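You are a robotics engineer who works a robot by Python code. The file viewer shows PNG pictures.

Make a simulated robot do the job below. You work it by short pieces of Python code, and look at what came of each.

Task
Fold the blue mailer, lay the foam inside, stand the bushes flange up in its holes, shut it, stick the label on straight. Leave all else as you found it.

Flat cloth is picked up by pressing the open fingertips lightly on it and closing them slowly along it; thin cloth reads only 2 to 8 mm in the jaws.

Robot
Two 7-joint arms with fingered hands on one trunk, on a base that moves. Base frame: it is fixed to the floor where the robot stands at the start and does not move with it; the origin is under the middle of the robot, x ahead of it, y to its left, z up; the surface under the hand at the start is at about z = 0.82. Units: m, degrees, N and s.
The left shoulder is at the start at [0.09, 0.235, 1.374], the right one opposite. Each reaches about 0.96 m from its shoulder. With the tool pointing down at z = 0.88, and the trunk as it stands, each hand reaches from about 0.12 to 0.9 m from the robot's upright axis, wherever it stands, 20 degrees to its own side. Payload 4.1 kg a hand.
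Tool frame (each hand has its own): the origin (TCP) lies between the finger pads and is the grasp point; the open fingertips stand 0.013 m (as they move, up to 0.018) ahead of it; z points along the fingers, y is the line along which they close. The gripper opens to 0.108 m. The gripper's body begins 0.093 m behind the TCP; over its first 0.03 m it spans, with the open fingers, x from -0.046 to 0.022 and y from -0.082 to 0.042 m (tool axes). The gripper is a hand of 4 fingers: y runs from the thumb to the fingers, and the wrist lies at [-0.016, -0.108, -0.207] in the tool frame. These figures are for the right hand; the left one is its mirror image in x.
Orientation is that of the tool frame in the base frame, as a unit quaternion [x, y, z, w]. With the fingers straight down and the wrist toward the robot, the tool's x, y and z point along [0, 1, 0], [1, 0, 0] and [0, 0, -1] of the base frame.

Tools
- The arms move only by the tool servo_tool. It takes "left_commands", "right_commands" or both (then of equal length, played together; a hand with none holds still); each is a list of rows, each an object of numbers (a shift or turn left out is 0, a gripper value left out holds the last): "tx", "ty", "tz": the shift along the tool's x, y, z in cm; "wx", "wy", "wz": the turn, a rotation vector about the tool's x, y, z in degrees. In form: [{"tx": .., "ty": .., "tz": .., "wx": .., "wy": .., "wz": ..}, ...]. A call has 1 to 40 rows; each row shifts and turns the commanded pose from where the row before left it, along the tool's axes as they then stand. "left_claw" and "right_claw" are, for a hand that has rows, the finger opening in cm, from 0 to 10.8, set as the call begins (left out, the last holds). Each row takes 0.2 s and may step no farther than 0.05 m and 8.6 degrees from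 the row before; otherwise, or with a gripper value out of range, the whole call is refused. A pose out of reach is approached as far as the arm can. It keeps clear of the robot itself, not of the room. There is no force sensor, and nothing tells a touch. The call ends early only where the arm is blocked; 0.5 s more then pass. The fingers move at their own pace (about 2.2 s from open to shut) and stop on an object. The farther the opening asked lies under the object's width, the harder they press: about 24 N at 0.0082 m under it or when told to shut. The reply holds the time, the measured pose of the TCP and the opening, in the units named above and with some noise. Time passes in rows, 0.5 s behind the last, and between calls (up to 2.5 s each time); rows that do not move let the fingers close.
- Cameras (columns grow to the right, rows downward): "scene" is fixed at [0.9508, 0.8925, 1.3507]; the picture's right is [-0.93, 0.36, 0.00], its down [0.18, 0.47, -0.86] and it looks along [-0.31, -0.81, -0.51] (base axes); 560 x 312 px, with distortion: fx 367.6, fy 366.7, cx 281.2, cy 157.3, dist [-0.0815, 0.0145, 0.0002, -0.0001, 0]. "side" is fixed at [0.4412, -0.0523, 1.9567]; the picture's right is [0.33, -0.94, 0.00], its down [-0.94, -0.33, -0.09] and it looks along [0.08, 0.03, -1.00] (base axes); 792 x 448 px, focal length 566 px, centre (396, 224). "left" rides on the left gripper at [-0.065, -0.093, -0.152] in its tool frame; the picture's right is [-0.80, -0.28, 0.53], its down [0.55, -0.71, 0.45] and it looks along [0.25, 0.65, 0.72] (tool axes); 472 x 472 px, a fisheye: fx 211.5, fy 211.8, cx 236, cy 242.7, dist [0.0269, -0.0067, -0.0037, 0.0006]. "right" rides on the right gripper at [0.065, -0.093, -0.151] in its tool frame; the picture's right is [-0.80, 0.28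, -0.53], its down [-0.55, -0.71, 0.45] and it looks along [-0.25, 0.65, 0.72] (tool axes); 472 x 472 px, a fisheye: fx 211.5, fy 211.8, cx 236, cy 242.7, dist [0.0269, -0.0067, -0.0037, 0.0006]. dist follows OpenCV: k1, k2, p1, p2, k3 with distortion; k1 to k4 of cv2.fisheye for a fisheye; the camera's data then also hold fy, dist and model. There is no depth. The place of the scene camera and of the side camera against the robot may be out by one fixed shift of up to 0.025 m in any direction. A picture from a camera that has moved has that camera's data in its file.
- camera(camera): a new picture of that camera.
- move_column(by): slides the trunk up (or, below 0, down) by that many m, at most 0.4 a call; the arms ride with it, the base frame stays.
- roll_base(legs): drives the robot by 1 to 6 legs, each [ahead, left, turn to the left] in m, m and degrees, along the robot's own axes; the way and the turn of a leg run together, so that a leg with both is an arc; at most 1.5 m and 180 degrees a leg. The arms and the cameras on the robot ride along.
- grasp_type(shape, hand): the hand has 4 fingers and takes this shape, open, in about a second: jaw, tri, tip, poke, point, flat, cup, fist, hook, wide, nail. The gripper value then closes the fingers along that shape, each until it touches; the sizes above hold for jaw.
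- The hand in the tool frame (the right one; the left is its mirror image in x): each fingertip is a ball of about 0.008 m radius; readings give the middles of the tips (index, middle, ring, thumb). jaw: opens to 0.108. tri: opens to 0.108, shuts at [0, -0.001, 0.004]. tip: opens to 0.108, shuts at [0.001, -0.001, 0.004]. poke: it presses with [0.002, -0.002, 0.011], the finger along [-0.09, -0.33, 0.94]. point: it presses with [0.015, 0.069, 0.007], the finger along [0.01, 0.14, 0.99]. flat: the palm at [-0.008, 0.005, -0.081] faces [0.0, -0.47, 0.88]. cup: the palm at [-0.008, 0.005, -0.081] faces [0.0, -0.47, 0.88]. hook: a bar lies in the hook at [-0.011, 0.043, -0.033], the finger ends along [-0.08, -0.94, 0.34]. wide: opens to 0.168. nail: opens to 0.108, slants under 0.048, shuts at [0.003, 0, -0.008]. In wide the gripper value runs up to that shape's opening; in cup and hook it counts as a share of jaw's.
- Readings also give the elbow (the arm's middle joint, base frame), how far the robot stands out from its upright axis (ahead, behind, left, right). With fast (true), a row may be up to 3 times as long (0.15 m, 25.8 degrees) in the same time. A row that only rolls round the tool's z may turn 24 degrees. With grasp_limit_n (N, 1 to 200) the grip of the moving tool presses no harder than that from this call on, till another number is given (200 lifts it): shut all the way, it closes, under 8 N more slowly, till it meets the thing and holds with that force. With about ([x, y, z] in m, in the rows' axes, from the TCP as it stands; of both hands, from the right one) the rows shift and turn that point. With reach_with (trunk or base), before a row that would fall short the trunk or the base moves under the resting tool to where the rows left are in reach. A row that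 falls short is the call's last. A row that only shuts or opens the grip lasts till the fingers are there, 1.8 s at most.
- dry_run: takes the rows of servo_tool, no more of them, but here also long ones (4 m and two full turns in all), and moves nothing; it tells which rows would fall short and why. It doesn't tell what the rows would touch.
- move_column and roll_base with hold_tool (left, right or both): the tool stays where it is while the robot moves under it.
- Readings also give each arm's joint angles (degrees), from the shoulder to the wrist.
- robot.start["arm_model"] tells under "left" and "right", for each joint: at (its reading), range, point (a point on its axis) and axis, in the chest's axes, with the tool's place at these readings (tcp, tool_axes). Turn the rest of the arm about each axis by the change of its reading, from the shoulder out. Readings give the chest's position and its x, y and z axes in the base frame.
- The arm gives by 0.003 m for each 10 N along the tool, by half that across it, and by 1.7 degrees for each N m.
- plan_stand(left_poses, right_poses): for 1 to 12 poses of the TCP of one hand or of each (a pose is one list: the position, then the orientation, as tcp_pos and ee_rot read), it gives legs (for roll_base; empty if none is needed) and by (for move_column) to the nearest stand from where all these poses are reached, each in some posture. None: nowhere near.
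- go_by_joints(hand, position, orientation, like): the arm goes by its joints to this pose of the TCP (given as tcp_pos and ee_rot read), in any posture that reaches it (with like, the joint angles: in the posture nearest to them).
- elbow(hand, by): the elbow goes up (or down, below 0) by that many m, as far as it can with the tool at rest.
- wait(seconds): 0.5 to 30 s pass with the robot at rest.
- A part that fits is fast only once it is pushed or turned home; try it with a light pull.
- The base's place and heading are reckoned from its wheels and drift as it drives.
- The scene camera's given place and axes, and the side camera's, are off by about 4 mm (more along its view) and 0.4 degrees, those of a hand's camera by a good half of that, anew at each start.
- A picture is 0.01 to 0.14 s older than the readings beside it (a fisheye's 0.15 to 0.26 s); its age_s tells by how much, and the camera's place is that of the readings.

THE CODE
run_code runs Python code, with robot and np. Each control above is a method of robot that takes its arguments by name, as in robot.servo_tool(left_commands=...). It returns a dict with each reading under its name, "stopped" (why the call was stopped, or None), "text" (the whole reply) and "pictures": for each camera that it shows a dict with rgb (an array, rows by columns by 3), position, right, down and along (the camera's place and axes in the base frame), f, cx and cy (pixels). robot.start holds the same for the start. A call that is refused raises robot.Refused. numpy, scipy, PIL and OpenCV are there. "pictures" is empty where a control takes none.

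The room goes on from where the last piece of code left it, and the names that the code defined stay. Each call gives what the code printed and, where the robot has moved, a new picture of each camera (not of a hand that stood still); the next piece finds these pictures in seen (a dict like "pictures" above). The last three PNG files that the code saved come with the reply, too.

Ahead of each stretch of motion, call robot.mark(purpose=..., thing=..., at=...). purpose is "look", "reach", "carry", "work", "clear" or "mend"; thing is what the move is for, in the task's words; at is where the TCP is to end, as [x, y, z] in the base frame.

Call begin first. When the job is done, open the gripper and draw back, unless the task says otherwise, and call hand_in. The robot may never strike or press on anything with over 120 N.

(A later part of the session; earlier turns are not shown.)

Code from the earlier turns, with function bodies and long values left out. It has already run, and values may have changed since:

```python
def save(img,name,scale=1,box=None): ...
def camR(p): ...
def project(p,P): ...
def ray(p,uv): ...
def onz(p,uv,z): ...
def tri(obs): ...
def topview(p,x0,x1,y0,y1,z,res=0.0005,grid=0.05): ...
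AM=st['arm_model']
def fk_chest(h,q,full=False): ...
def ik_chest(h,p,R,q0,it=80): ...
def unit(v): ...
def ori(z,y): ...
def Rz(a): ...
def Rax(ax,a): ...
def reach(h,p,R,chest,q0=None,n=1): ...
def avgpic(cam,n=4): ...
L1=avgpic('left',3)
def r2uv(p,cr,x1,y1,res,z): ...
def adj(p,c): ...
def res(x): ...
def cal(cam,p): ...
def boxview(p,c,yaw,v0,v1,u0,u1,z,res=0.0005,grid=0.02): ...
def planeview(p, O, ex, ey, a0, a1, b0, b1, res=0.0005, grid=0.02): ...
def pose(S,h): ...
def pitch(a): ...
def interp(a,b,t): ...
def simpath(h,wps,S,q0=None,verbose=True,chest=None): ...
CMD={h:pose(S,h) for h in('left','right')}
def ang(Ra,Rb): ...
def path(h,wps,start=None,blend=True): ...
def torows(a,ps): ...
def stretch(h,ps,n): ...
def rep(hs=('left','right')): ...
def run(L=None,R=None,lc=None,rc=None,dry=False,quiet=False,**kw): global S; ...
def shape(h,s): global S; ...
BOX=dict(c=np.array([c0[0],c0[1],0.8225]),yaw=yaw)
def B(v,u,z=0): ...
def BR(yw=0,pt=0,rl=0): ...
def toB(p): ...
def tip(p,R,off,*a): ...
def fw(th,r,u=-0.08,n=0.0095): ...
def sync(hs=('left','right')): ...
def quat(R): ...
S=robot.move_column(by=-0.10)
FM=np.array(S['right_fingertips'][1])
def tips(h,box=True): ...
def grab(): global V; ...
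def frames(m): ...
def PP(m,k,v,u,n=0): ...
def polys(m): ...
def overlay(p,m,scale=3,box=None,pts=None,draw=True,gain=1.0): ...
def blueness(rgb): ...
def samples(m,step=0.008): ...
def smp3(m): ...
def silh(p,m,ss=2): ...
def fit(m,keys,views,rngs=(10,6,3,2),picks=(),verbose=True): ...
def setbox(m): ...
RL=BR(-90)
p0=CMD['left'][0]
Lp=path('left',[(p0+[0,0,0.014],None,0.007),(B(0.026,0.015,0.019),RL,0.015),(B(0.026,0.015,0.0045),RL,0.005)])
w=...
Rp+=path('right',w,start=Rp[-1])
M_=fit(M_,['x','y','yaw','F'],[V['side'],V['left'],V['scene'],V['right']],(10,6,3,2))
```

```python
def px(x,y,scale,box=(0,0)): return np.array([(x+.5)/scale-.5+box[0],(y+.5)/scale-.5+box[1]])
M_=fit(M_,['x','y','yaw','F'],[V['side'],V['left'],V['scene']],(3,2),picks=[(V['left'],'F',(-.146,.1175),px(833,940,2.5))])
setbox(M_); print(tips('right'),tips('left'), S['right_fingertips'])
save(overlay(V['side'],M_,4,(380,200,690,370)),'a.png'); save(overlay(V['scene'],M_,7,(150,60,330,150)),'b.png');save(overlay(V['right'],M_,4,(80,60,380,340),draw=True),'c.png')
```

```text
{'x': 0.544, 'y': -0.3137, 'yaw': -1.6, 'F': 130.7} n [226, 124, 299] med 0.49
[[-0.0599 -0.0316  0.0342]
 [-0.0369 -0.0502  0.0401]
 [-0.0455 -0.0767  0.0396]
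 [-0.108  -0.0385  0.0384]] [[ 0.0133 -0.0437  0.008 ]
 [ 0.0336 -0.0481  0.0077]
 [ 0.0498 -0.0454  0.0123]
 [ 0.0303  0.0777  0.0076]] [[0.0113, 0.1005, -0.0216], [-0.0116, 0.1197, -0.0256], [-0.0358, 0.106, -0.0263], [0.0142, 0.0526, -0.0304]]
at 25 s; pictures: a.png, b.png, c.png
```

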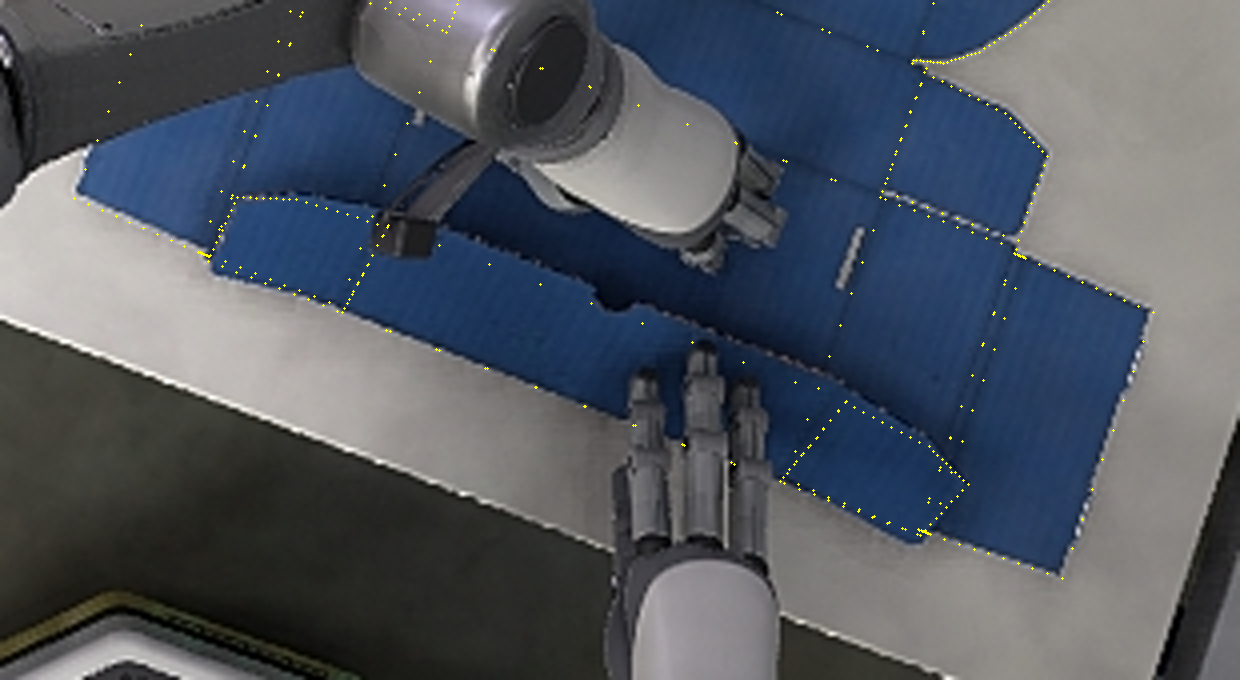

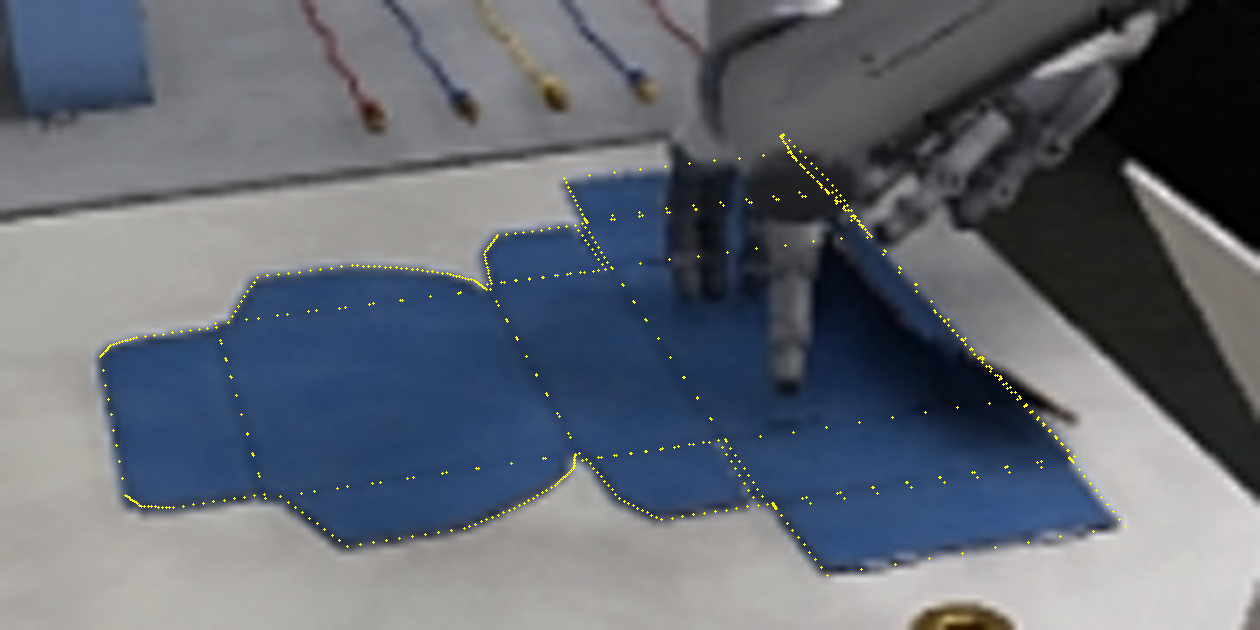

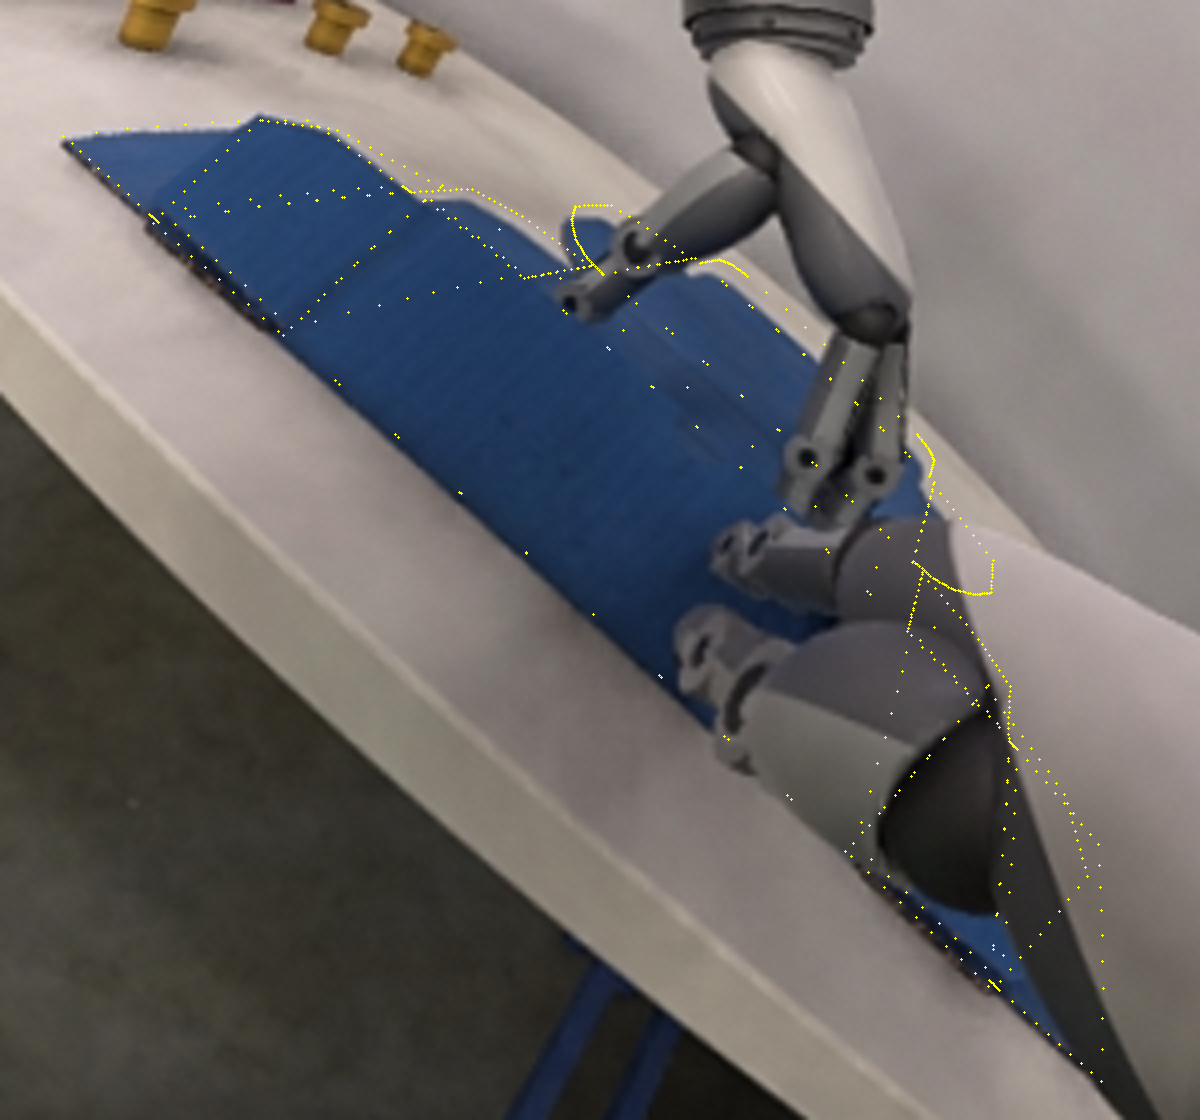

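```python
p0=CMD['right'][0]
run(None,path('right',[(p0+[0.002,0,-0.012],None,0.004)])); grab(); print(tips('right'))
save(overlay(V['left'],M_,2.5,draw=False),'b.png'); 
for uvp in [(833,940)]: pass
M_['F']=153; M_['eFL']=M_['eFR']=-12
M_=fit(M_,['x','y','yaw'],[V['side'],V['scene']],(3,2))
save(overlay(V['left'],M_,2.5),'b.png');save(overlay(V['side'],M_,4,(380,200,690,370)),'a.png')
```

```text
right tcp [ 0.3922 -0.3719  0.8198] err mm [-2.4  0.8 10.3] deg 3.5 gap 0.0001 q [-2, 16, -48, 125, -19, -78, 40] elbow [ 0.03 -0.61  0.88]
[[-0.0575 -0.0319  0.0308]
 [-0.0359 -0.0515  0.0357]
 [-0.0434 -0.0771  0.0363]
 [-0.1058 -0.0388  0.0332]]
{'x': 0.5452, 'y': -0.3127, 'yaw': -1.7} n [221, 241] med 0.25
at 26 s; pictures: scene, right, side, b.png, a.png
```

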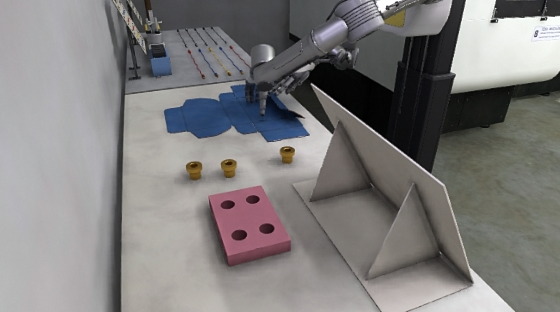

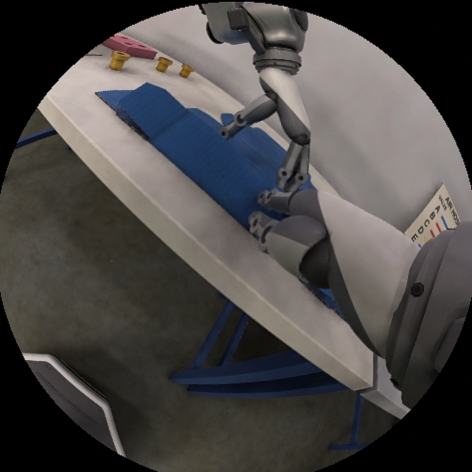

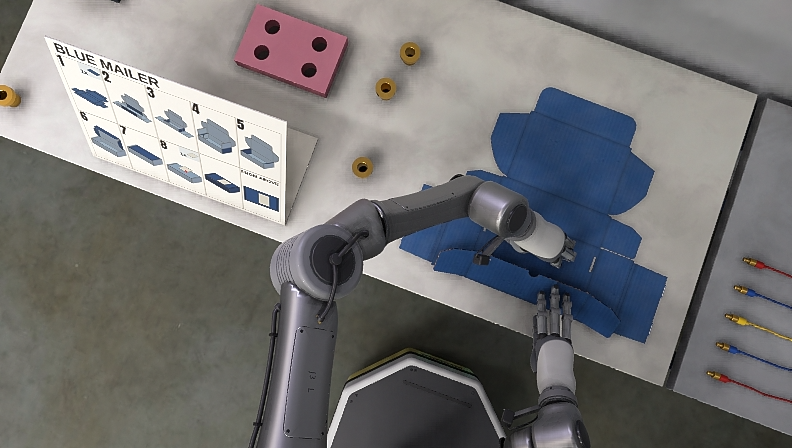

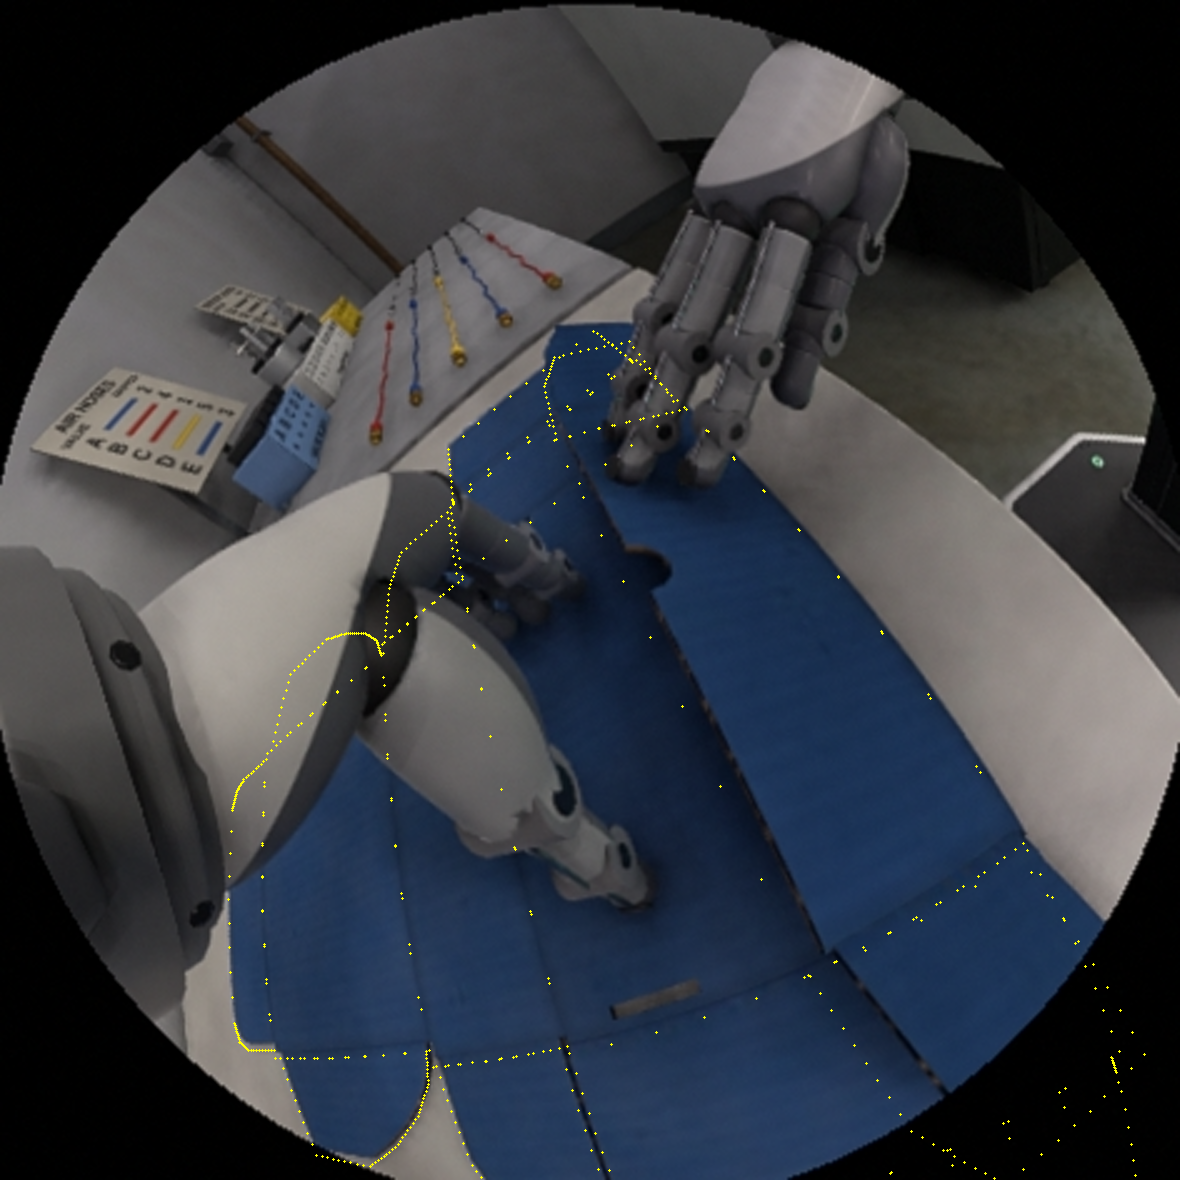

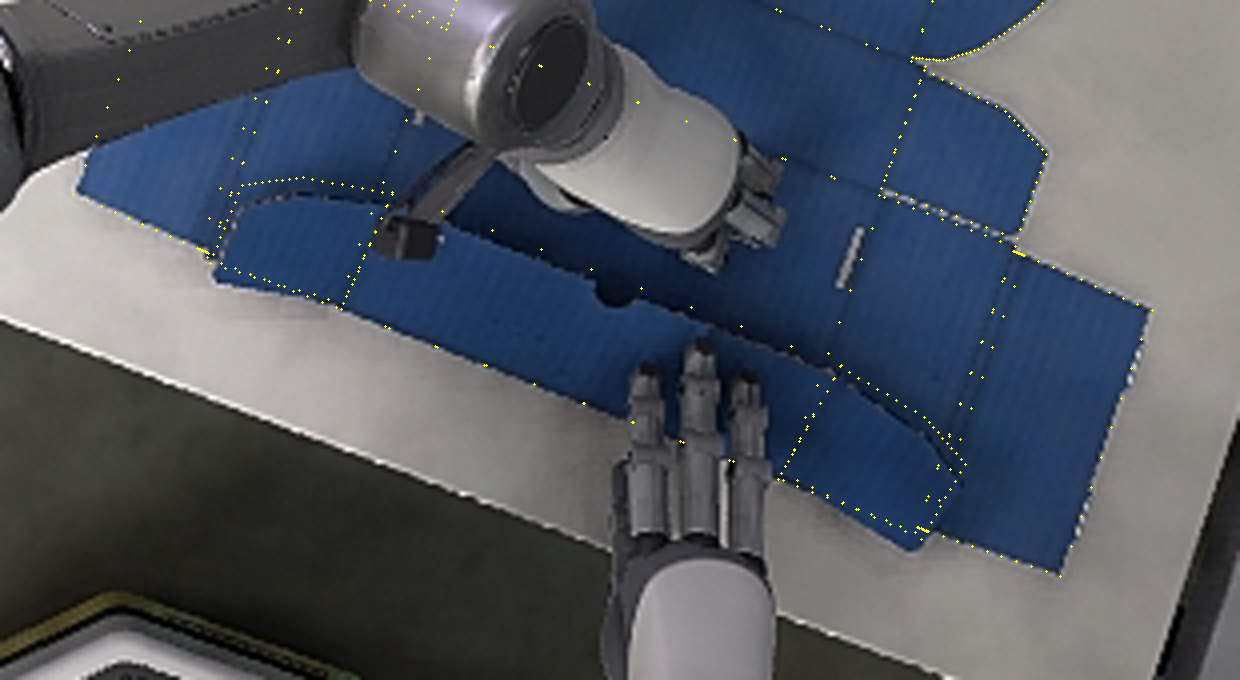

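```python
setbox(M_)
robot.mark(purpose="clear",thing="blue mailer front wall",at=(B(-0.14,-0.2,0.10)-BR(25,10)@FM).tolist())
w=[tip(fw(140,0.052,-0.052),BR(12,8),FM,0.008),tip(fw(120,0.052,-0.052),BR(12,12),FM,0.01),tip(fw(95,0.053,-0.052),BR(12,16),FM,0.01),tip(fw(70,0.055,-0.054),BR(14,18),FM,0.012),tip(B(-0.14,-0.08,0.07),BR(18,16),FM,0.02),tip(B(-0.14,-0.2,0.11),BR(25,10),FM,0.03)]
run(None,path('right',w)); grab()
M_['F']=80; M_['eFL']=M_['eFR']=0
VV=lambda *k:[V[c] for c in (k or ('side','left','scene','right'))]
M_=fit(M_,['x','y','yaw','F'],VV(),(14,10,6,3,2)); M_=fit(M_,['x','y','yaw','F','eFL','eFR'],VV(),(4,3,2))
save(overlay(V['left'],M_,2.5),'b.png');save(overlay(V['right'],M_,2.5),'a.png')
```

```text
right tcp [ 0.2919 -0.5438  0.8943] err mm [-2.4 -2.7  1.2] deg 0.2 gap 0.0001 q [63, 82, -138, 144, -45, -58, 117] elbow [ 0.19 -0.88  1.27]
{'x': 0.5449, 'y': -0.3126, 'yaw': -1.7, 'F': 77.7} n [205, 89, 199, 201] med 0.29
{'x': 0.5448, 'y': -0.3128, 'yaw': -1.7, 'F': 77.8, 'eFL': -5.2, 'eFR': -5.7} n [214, 108, 197, 204] med 0.26
at 33 s; pictures: scene, right, side, b.png, a.png
```

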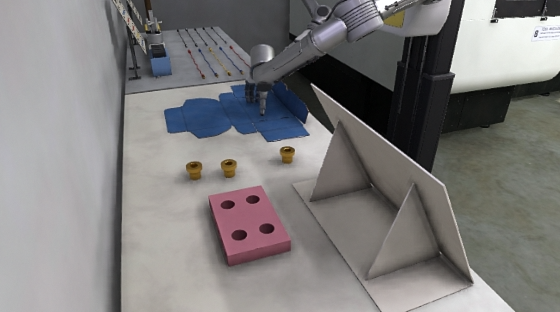

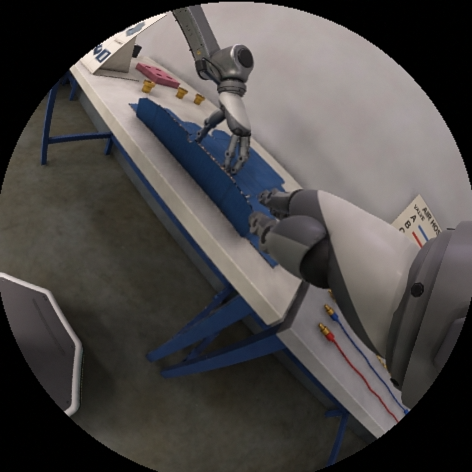

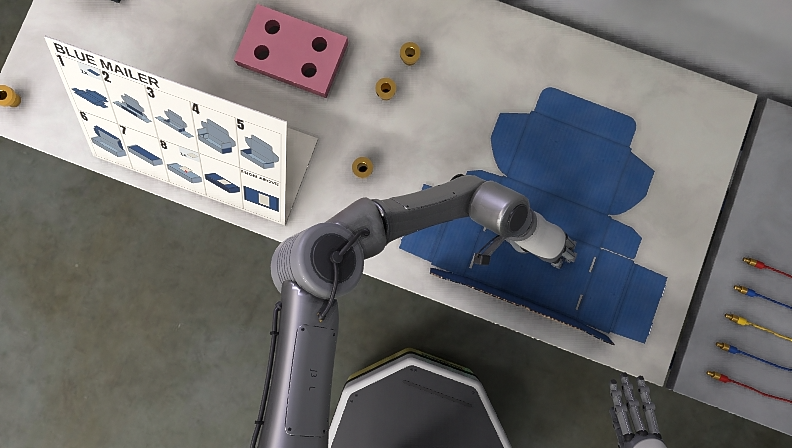

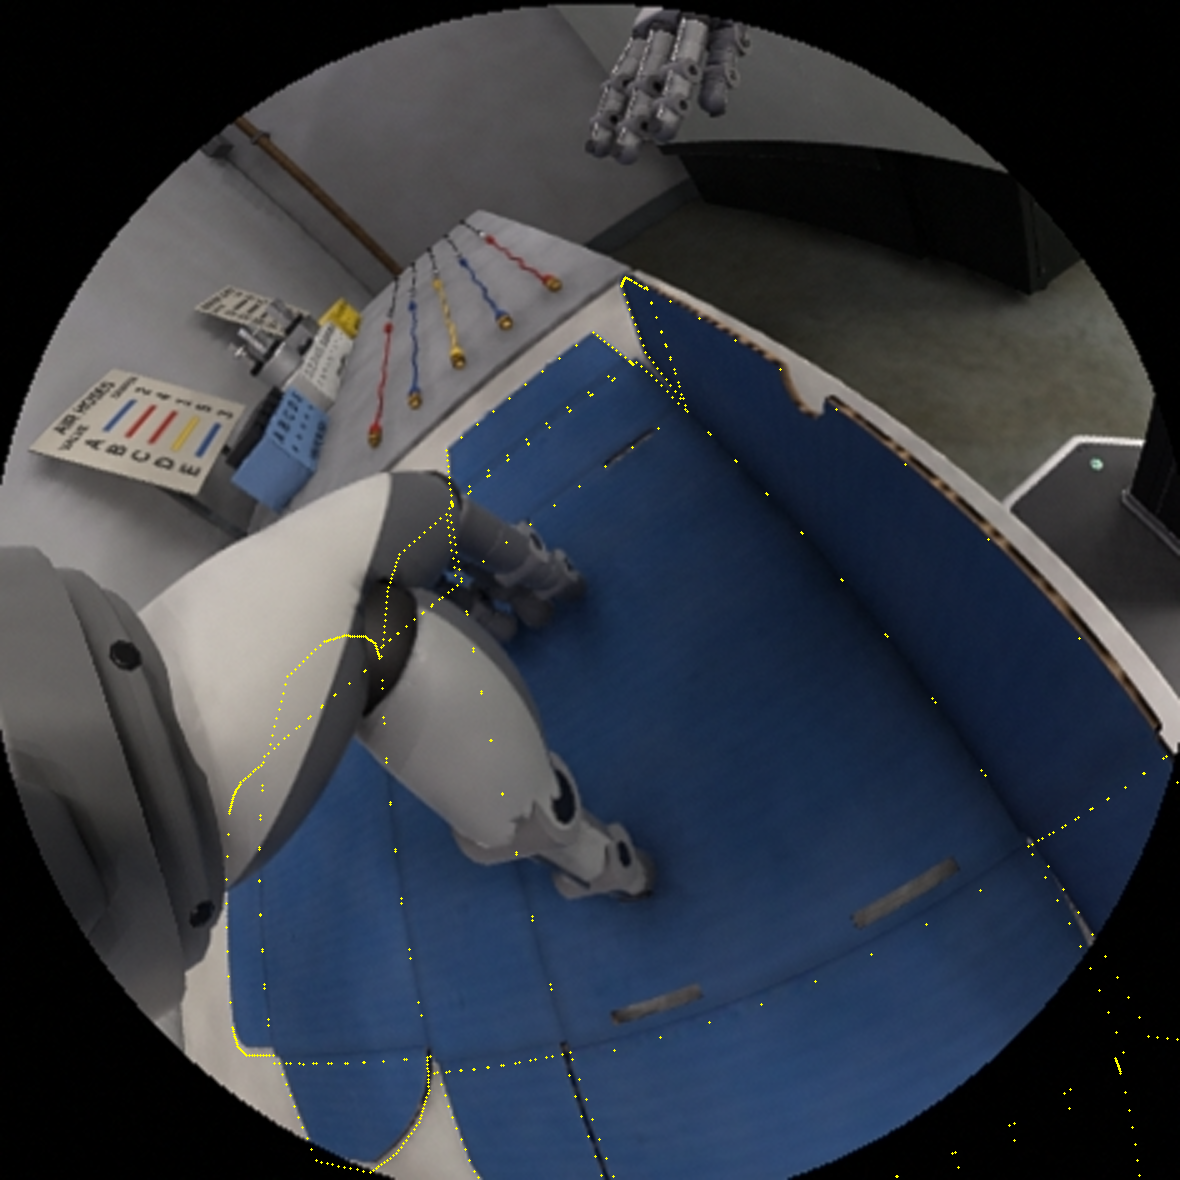

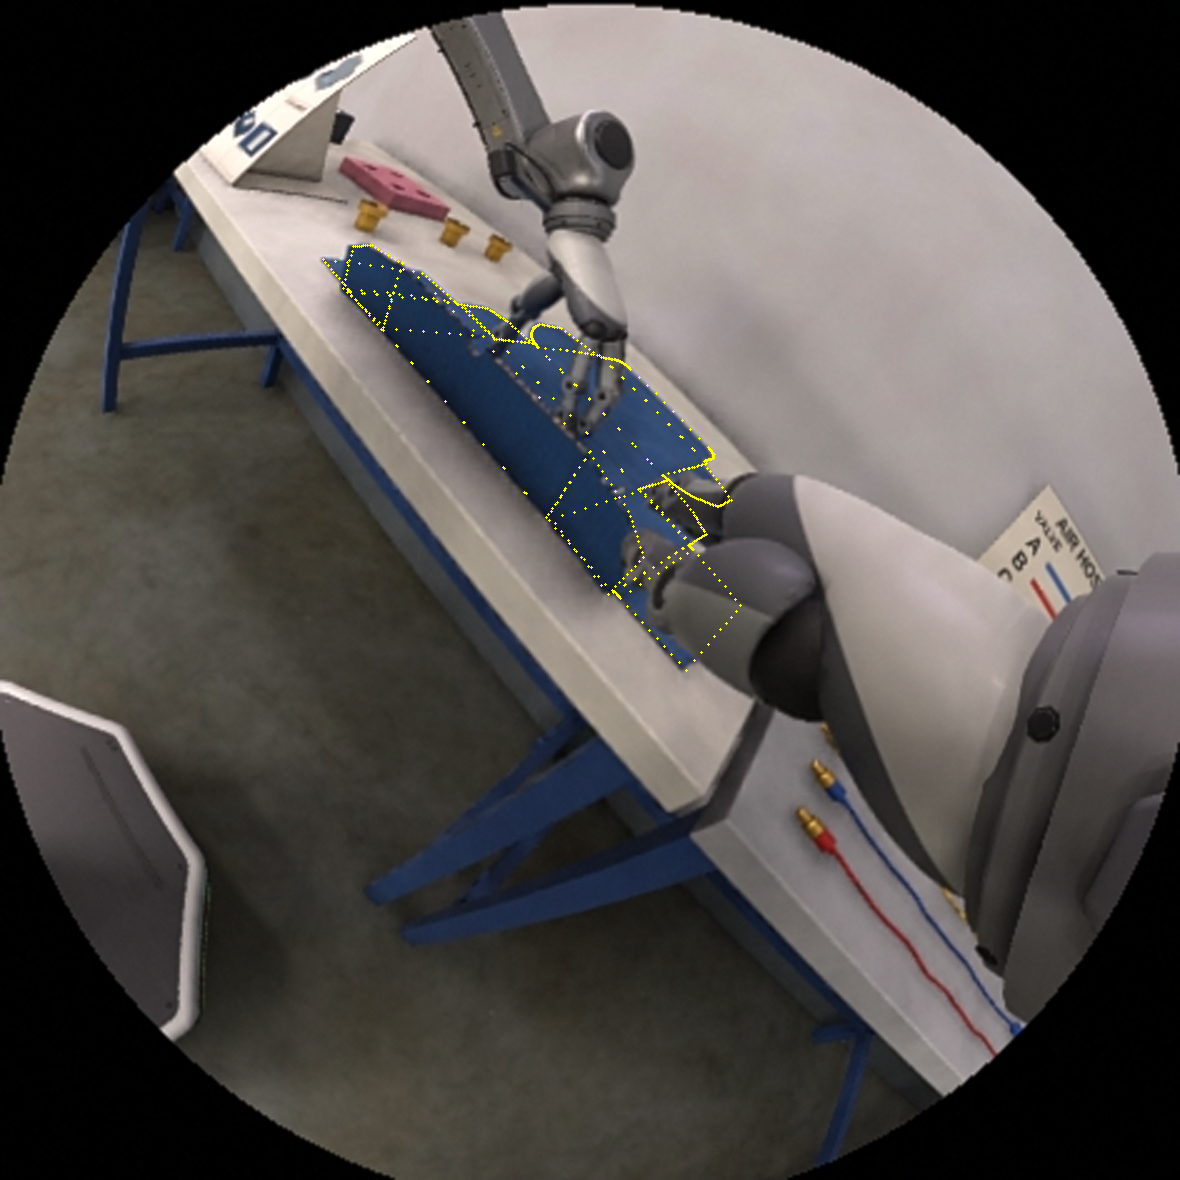

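```python
setbox(M_)
save(overlay(cal('left',L1),M_,12,(215,315,280,380),draw=False,gain=1.5),'a.png')
save(overlay(cal('left',L1),M_,12,(180,200,245,260),draw=False,gain=1.5),'b.png')
save(overlay(avgpic('right',4),M_,9,(230,175,330,280),draw=False,gain=1.5),'c.png')
print(S['right_fingertips'])
```

```text
[[0.0121, 0.1012, -0.0223], [-0.0122, 0.1106, -0.0175], [-0.0358, 0.106, -0.0263], [0.0142, 0.0526, -0.0304]]
at 33 s; pictures: a.png, b.png, c.png
```

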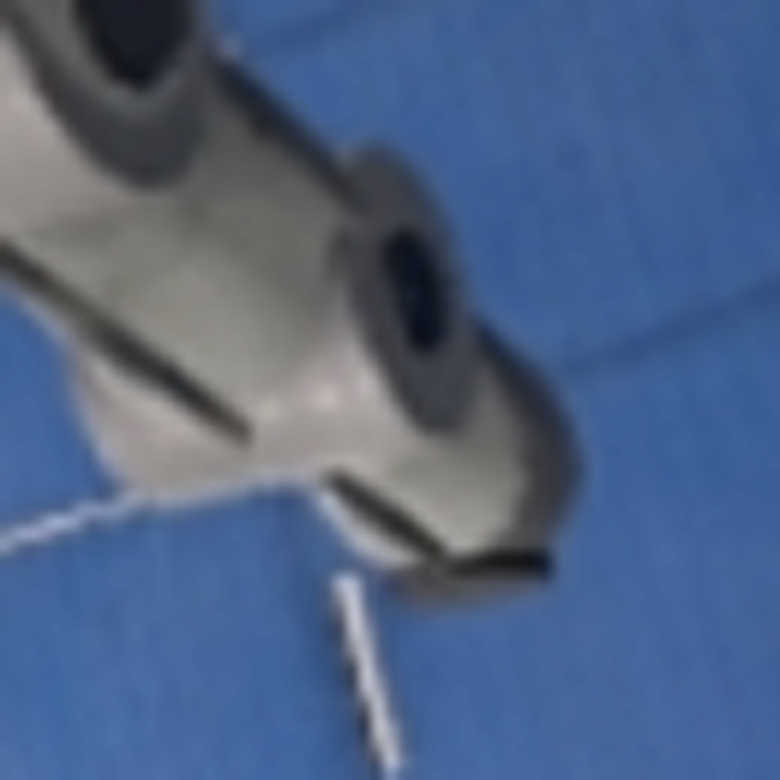

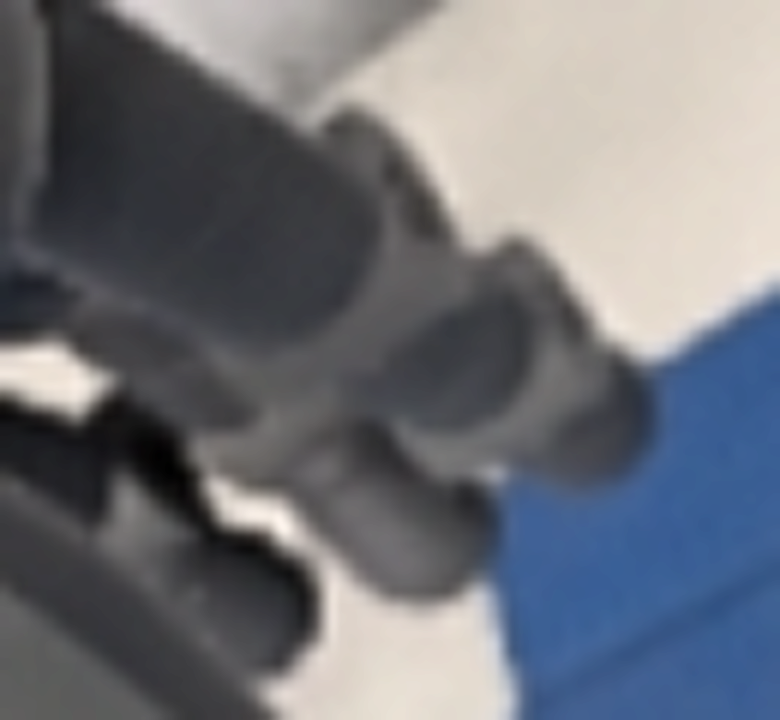

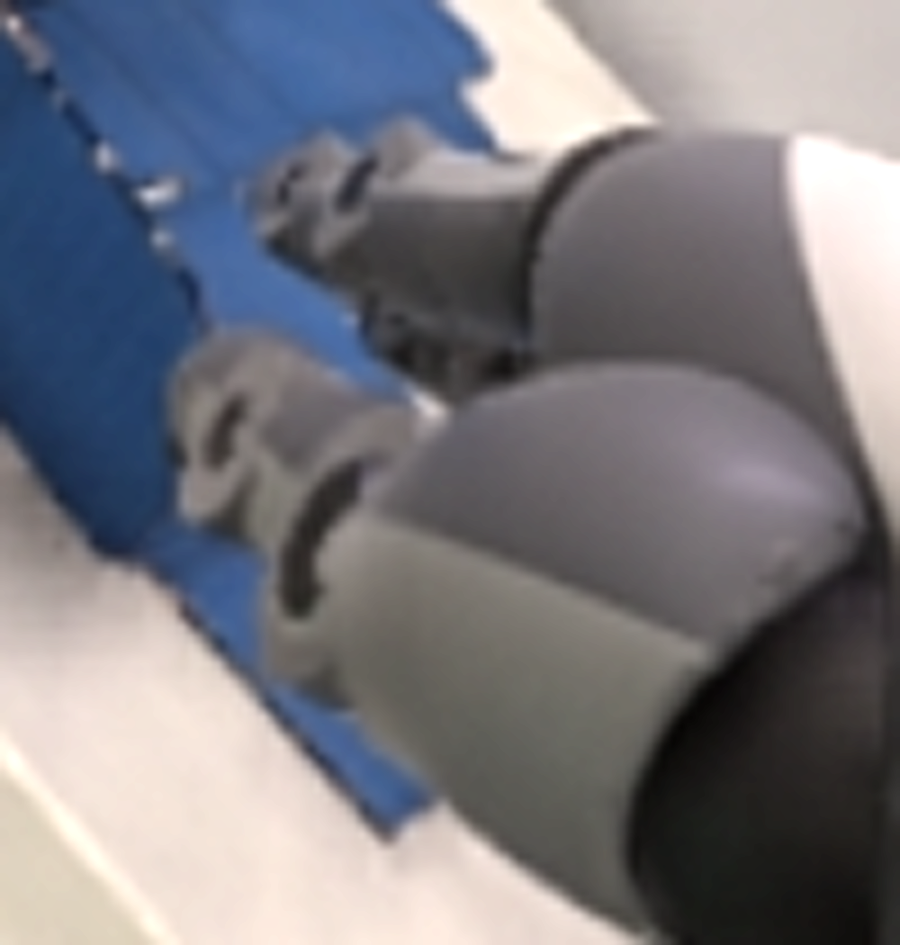

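```python
def fwp(th,r,u): return fw(th,r,u,0.001)
pg=fwp(78,0.048,-0.07); Rg=BR(0,12)
Lp=path('left',[(CMD['left'][0]+[0,0,0.03],None,0.015),(B(0.0,0.0,0.085),BR(-70,3),0.03),(fwp(78,0.10,-0.07),BR(-8,11),0.03),(fwp(78,0.09,-0.07),Rg,0.02),(pg,Rg,0.012)])
print(len(Lp)); run(Lp,None,dry=True)
old=(BOX['c'].copy(),BOX['yaw'])
BOX['c']=np.array([0.487,-0.305,0.8235]); BOX['yaw']=-8
def FH(yw,pt,rl=0):
    R=BR(yw,pt); return R@Rax([0,0.77,0.64],rl)
print(FH(90,40,60)@[1,0,0])
def kw(th,r,u,n=0.0105):
    t=np.radians(th); return B(0.0765+r*np.cos(t)+n*np.sin(t),u,r*np.sin(t)-n*np.cos(t))
for sgn in (1,-1):
  simpath('right',[tip(B(0.185,-0.25,0.06),FH(90,17),FM),tip(B(0.185,-0.09,0.021),FH(95,17),FM),tip(kw(45,0.105,-0.085),FH(95,30,sgn*30),FM),tip(kw(90,0.10,-0.085),FH(95,30,sgn*60),FM),tip(kw(140,0.095,-0.08),FH(95,15,sgn*60),FM)],S)
BOX['c'],BOX['yaw']=old
```

```text
18
every row is in reach
left fingertips at the last pose, as now bent (base frame): [[0.515, -0.391, 0.878], [0.516, -0.372, 0.878], [0.517, -0.354, 0.882], [0.399, -0.372, 0.855]]
[-0.49569716  0.0655797   0.86601595]
right [ 0.609 -0.679  0.83 ] [  83.   60. -143.   84. -107.  -36.  168.] err 0.1846 elbow [ 0.33 -0.78  1.3 ] wrist [ 0.43 -0.74  0.98]
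right [ 0.641 -0.523  0.791] [  85.   44. -143.   80.  -97.  -34.  168.] err 0.1822 elbow [ 0.39 -0.69  1.27] wrist [ 0.47 -0.62  0.96]
right [ 0.573 -0.494  0.832] [ 46.  36. -62.  33. -33.  81.  92.] err 0.2318 elbow [ 0.31 -0.7   1.06] wrist [ 0.62 -0.7   0.94]
right [ 0.474 -0.477  0.902] [ 37.  50. -61.  66. -30.  72. 128.] err 0.0003 elbow [ 0.25 -0.79  1.08] wrist [ 0.55 -0.69  0.97]
right [ 0.399 -0.464  0.893] [ 36.  61. -66.  89. -43.  55. 143.] err 0.0002 elbow [ 0.22 -0.83  1.12] wrist [ 0.47 -0.65  1.01]
right [ 0.609 -0.679  0.83 ] [  83.   60. -143.   84. -107.  -36.  168.] err 0.1846 elbow [ 0.33 -0.78  1.3 ] wrist [ 0.43 -0.74  0.98]
right [ 0.641 -0.523  0.791] [  85.   44. -143.   80.  -97.  -34.  168.] err 0.1822 elbow [ 0.39 -0.69  1.27] wrist [ 0.47 -0.62  0.96]
right [ 0.662 -0.501  0.821] [  80.   40. -143.   61. -113.  -60.  168.] err 0.1602 elbow [ 0.39 -0.68  1.24] wrist [ 0.53 -0.67  0.94]
right [ 0.628 -0.488  0.882] [  84.   43. -142.   63. -120.  -65.  154.] err 0.0746 elbow [ 0.39 -0.69  1.27] wrist [ 0.55 -0.69  0.98]
right [ 0.553 -0.48   0.874] [  93.   49. -143.   87. -121.  -42.  142.] err 0.0003 elbow [ 0.38 -0.71  1.33] wrist [ 0.47 -0.65  1.02]
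at 33 s; pictures: scene, side
```

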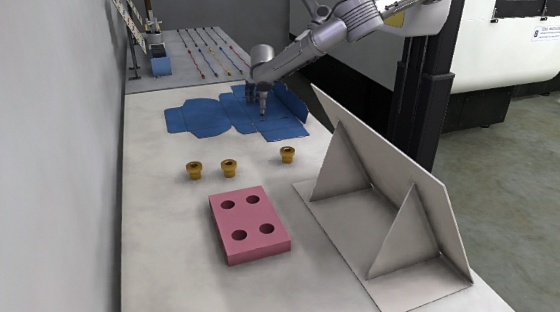

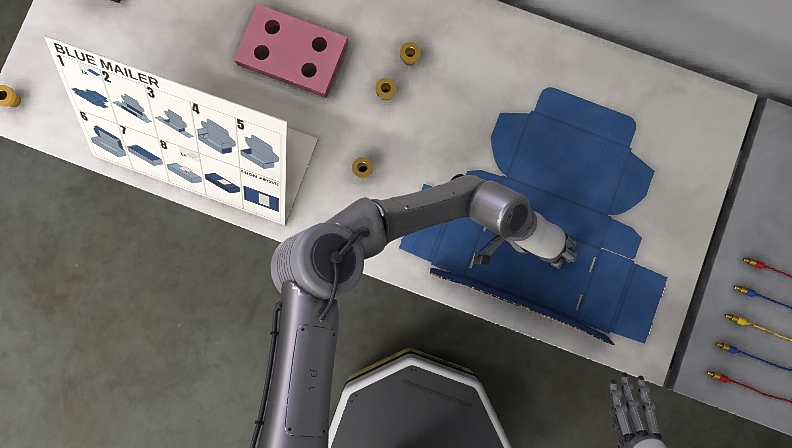

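```python
def sols(h,p,R,chest=None,n=24,top=3,seed=0):
    ch=np.array(S['chest position'] if chest is None else chest); CR=np.array(S['chest axes']).T
    rg=np.array(AM[h]['range']); rng=np.random.default_rng(seed); out=[]
    for i in range(n):
        q0=np.array([rng.uniform(0,90),rng.uniform(10,70),rng.uniform(-130,-30),rng.uniform(30,110),rng.uniform(-140,140),rng.uniform(-90,90),rng.uniform(-150,150)])
        q,e=ik_chest(h,CR.T@(p-ch),CR.T@R,q0,50)
        if e<1e-3: out.append((float(np.min(np.minimum(q-rg[:,0],rg[:,1]-q))),np.round(q).astype(int).tolist(),np.round(CR@fk_chest(h,q,True)[2][3]+ch,2).tolist()))
    out.sort(reverse=True); return out[:top],len(out)
old=(BOX['c'].copy(),BOX['yaw'])
BOX['c']=np.array([0.487,-0.305,0.8235]); BOX['yaw']=-8
W=[tip(B(0.185,-0.25,0.06),FH(85,17),FM),tip(B(0.185,-0.09,0.021),FH(92,17),FM),tip(kw(45,0.105,-0.085),FH(92,28,-25),FM),tip(kw(90,0.10,-0.085),FH(95,28,-50),FM),tip(kw(140,0.095,-0.08),FH(95,15,-50),FM)]
for dch in ([0,0,0],[0.06,0,-0.04]):
    print(dch)
    for w in W:
        o,n=sols('right',w[0],w[1],np.array(S['chest position'])+dch); print(np.round(w[0],2),n,o)
BOX['c'],BOX['yaw']=old
```

```text
[0, 0, 0]
[ 0.6  -0.68  0.83] 22 [(43.5194923873573, [53, 57, -95, 46, -5, 64, 58], [0.28, -0.8, 1.16]), (42.56968998071521, [40, 53, -38, 59, 121, -71, -87], [0.26, -0.8, 1.11]), (40.09000339970629, [58, 58, -107, 48, 6, 63, 53], [0.29, -0.8, 1.17])]
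[ 0.64 -0.52  0.79] 23 [(46.55231824365822, [48, 39, -47, 55, 117, -65, -85], [0.32, -0.72, 1.09]), (44.40624735937632, [44, 35, -34, 56, 105, -71, -82], [0.31, -0.7, 1.06]), (42.661558354642125, [43, 34, -30, 56, 102, -72, -82], [0.3, -0.7, 1.05])]
[ 0.65 -0.5   0.82] 23 [(51.08401029083826, [55, 47, -95, 53, 6, 54, 27], [0.32, -0.74, 1.12]), (50.01146398066197, [38, 38, -29, 64, 114, -65, -108], [0.28, -0.73, 1.04]), (48.839707838444895, [37, 37, -26, 64, 112, -66, -107], [0.27, -0.72, 1.04])]
[ 0.62 -0.49  0.87] 17 [(70.73197542296344, [44, 55, -75, 73, -10, 44, 10], [0.26, -0.8, 1.12]), (68.47918419818052, [40, 53, -66, 71, -19, 47, 16], [0.25, -0.8, 1.1]), (66.93111226957886, [38, 52, -61, 70, -25, 48, 19], [0.25, -0.79, 1.08])]
[ 0.54 -0.48  0.86] 17 [(58.38224794855725, [22, 48, -33, 86, -73, 53, 51], [0.18, -0.8, 1.03]), (57.320400788162004, [27, 54, -45, 87, -62, 45, 47], [0.19, -0.82, 1.06]), (57.09385265210925, [28, 55, -47, 87, -61, 44, 46], [0.19, -0.82, 1.07])]
[0.06, 0, -0.04]
[ 0.6  -0.68  0.83] 22 [(54.676640109236544, [52, 71, -92, 69, -8, 55, 60], [0.29, -0.85, 1.17]), (47.75056659474566, [31, 62, -45, 62, -45, 67, 79], [0.25, -0.84, 1.07]), (47.725712480753856, [31, 62, -45, 62, -45, 67, 79], [0.26, -0.84, 1.07])]
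[ 0.64 -0.52  0.79] 23 [(52.78806864461333, [38, 47, -51, 60, -54, 62, 84], [0.32, -0.77, 1.03]), (51.36101016449828, [37, 46, -48, 59, -57, 64, 85], [0.32, -0.77, 1.03]), (50.46141912798504, [58, 56, -97, 68, -10, 46, 63], [0.36, -0.79, 1.13])]
[ 0.65 -0.5   0.82] 22 [(68.94872434688142, [43, 57, -73, 73, -17, 46, 40], [0.32, -0.81, 1.08]), (67.5464220748877, [46, 58, -79, 74, -10, 44, 36], [0.32, -0.81, 1.09]), (57.32446141637853, [31, 47, -43, 67, -48, 58, 57], [0.29, -0.78, 1.01])]
[ 0.62 -0.49  0.87] 17 [(60.400531188892, [23, 51, -36, 84, -51, 52, 39], [0.24, -0.81, 1.0]), (59.584049398207554, [25, 53, -40, 84, -46, 49, 36], [0.24, -0.82, 1.02]), (57.31336746426034, [30, 59, -52, 87, -34, 43, 28], [0.26, -0.83, 1.05])]
[ 0.54 -0.48  0.86] 17 [(43.37476908823072, [16, 55, -31, 101, -75, 50, 59], [0.2, -0.83, 1.01]), (42.155906024334655, [23, 63, -45, 102, -63, 39, 54], [0.22, -0.85, 1.06]), (41.996722984469386, [24, 64, -47, 102, -62, 38, 53], [0.22, -0.86, 1.07])]
at 33 s; pictures: none, as the robot has not moved
```

```python
robot.mark(purpose="reach",thing="blue mailer front wall",at=pg.tolist())
run(Lp,None,lc=4.0)
def gojoints(h,w,like,dry=False):
    global S
    ch=np.array(S['chest position']); CR=np.array(S['chest axes']).T
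    q,e=ik_chest(h,CR.T@(w[0]-ch),CR.T@w[1],like); qa=np.array(S[h+'_joint angles'])
    if dry:
        print(np.round(q),e)
        for t in np.linspace(0,1,7):
            T,A=fk_chest(h,qa+(q-qa)*t); print('  tcp',np.round(CR@T+ch,2),'tip',np.round(CR@(T+A@np.array(S[h+'_fingertips'][1]))+ch,2))
        return
    S=robot.go_by_joints(hand=h,position=np.array(w[0]).tolist(),orientation=quat(w[1]),like=np.round(q,1).tolist()); CMD[h]=(np.array(w[0]),w[1]); rep((h,))
old=(BOX['c'].copy(),BOX['yaw'])
BOX['c']=np.array([0.487,-0.305,0.8235]); BOX['yaw']=-8
wR=tip(B(0.18,-0.26,0.10),FH(85,17),FM)
BOX['c'],BOX['yaw']=old
gojoints('right',wR,[50,60,-85,55,-10,60,60],dry=True)
grab(); print(tips('left'))
save(overlay(V['left'],M_,2.5),'b.png');save(overlay(V['right'],M_,2.5,pts=tips('left',False)),'a.png')
```

```text
left tcp [ 0.4533 -0.3793  0.8689] err mm [-2.1  0.9 -1.3] deg 0.2 gap 0.0398 q [90, 13, -122, 117, 27, -87, 145] elbow [ 0.42 -0.11  1.25]
[ 53.  63. -88.  52. -12.  64.  63.] 4.040969178058597e-05
  tcp [ 0.29 -0.54  0.9 ] tip [ 0.39 -0.51  0.93]
  tcp [ 0.33 -0.56  0.82] tip [ 0.42 -0.5   0.85]
  tcp [ 0.38 -0.59  0.78] tip [ 0.46 -0.52  0.79]
  tcp [ 0.44 -0.62  0.76] tip [ 0.51 -0.53  0.77]
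  tcp [ 0.5  -0.64  0.78] tip [ 0.56 -0.55  0.79]
  tcp [ 0.56 -0.66  0.81] tip [ 0.6  -0.56  0.84]
  tcp [ 0.59 -0.69  0.87] tip [ 0.63 -0.59  0.92]
[[-0.0621 -0.0774  0.0467]
 [-0.0616 -0.0592  0.0475]
 [-0.0621 -0.0421  0.0509]
 [-0.1169 -0.0673  0.0363]]
at 37 s; pictures: scene, left, side, b.png, a.png
```

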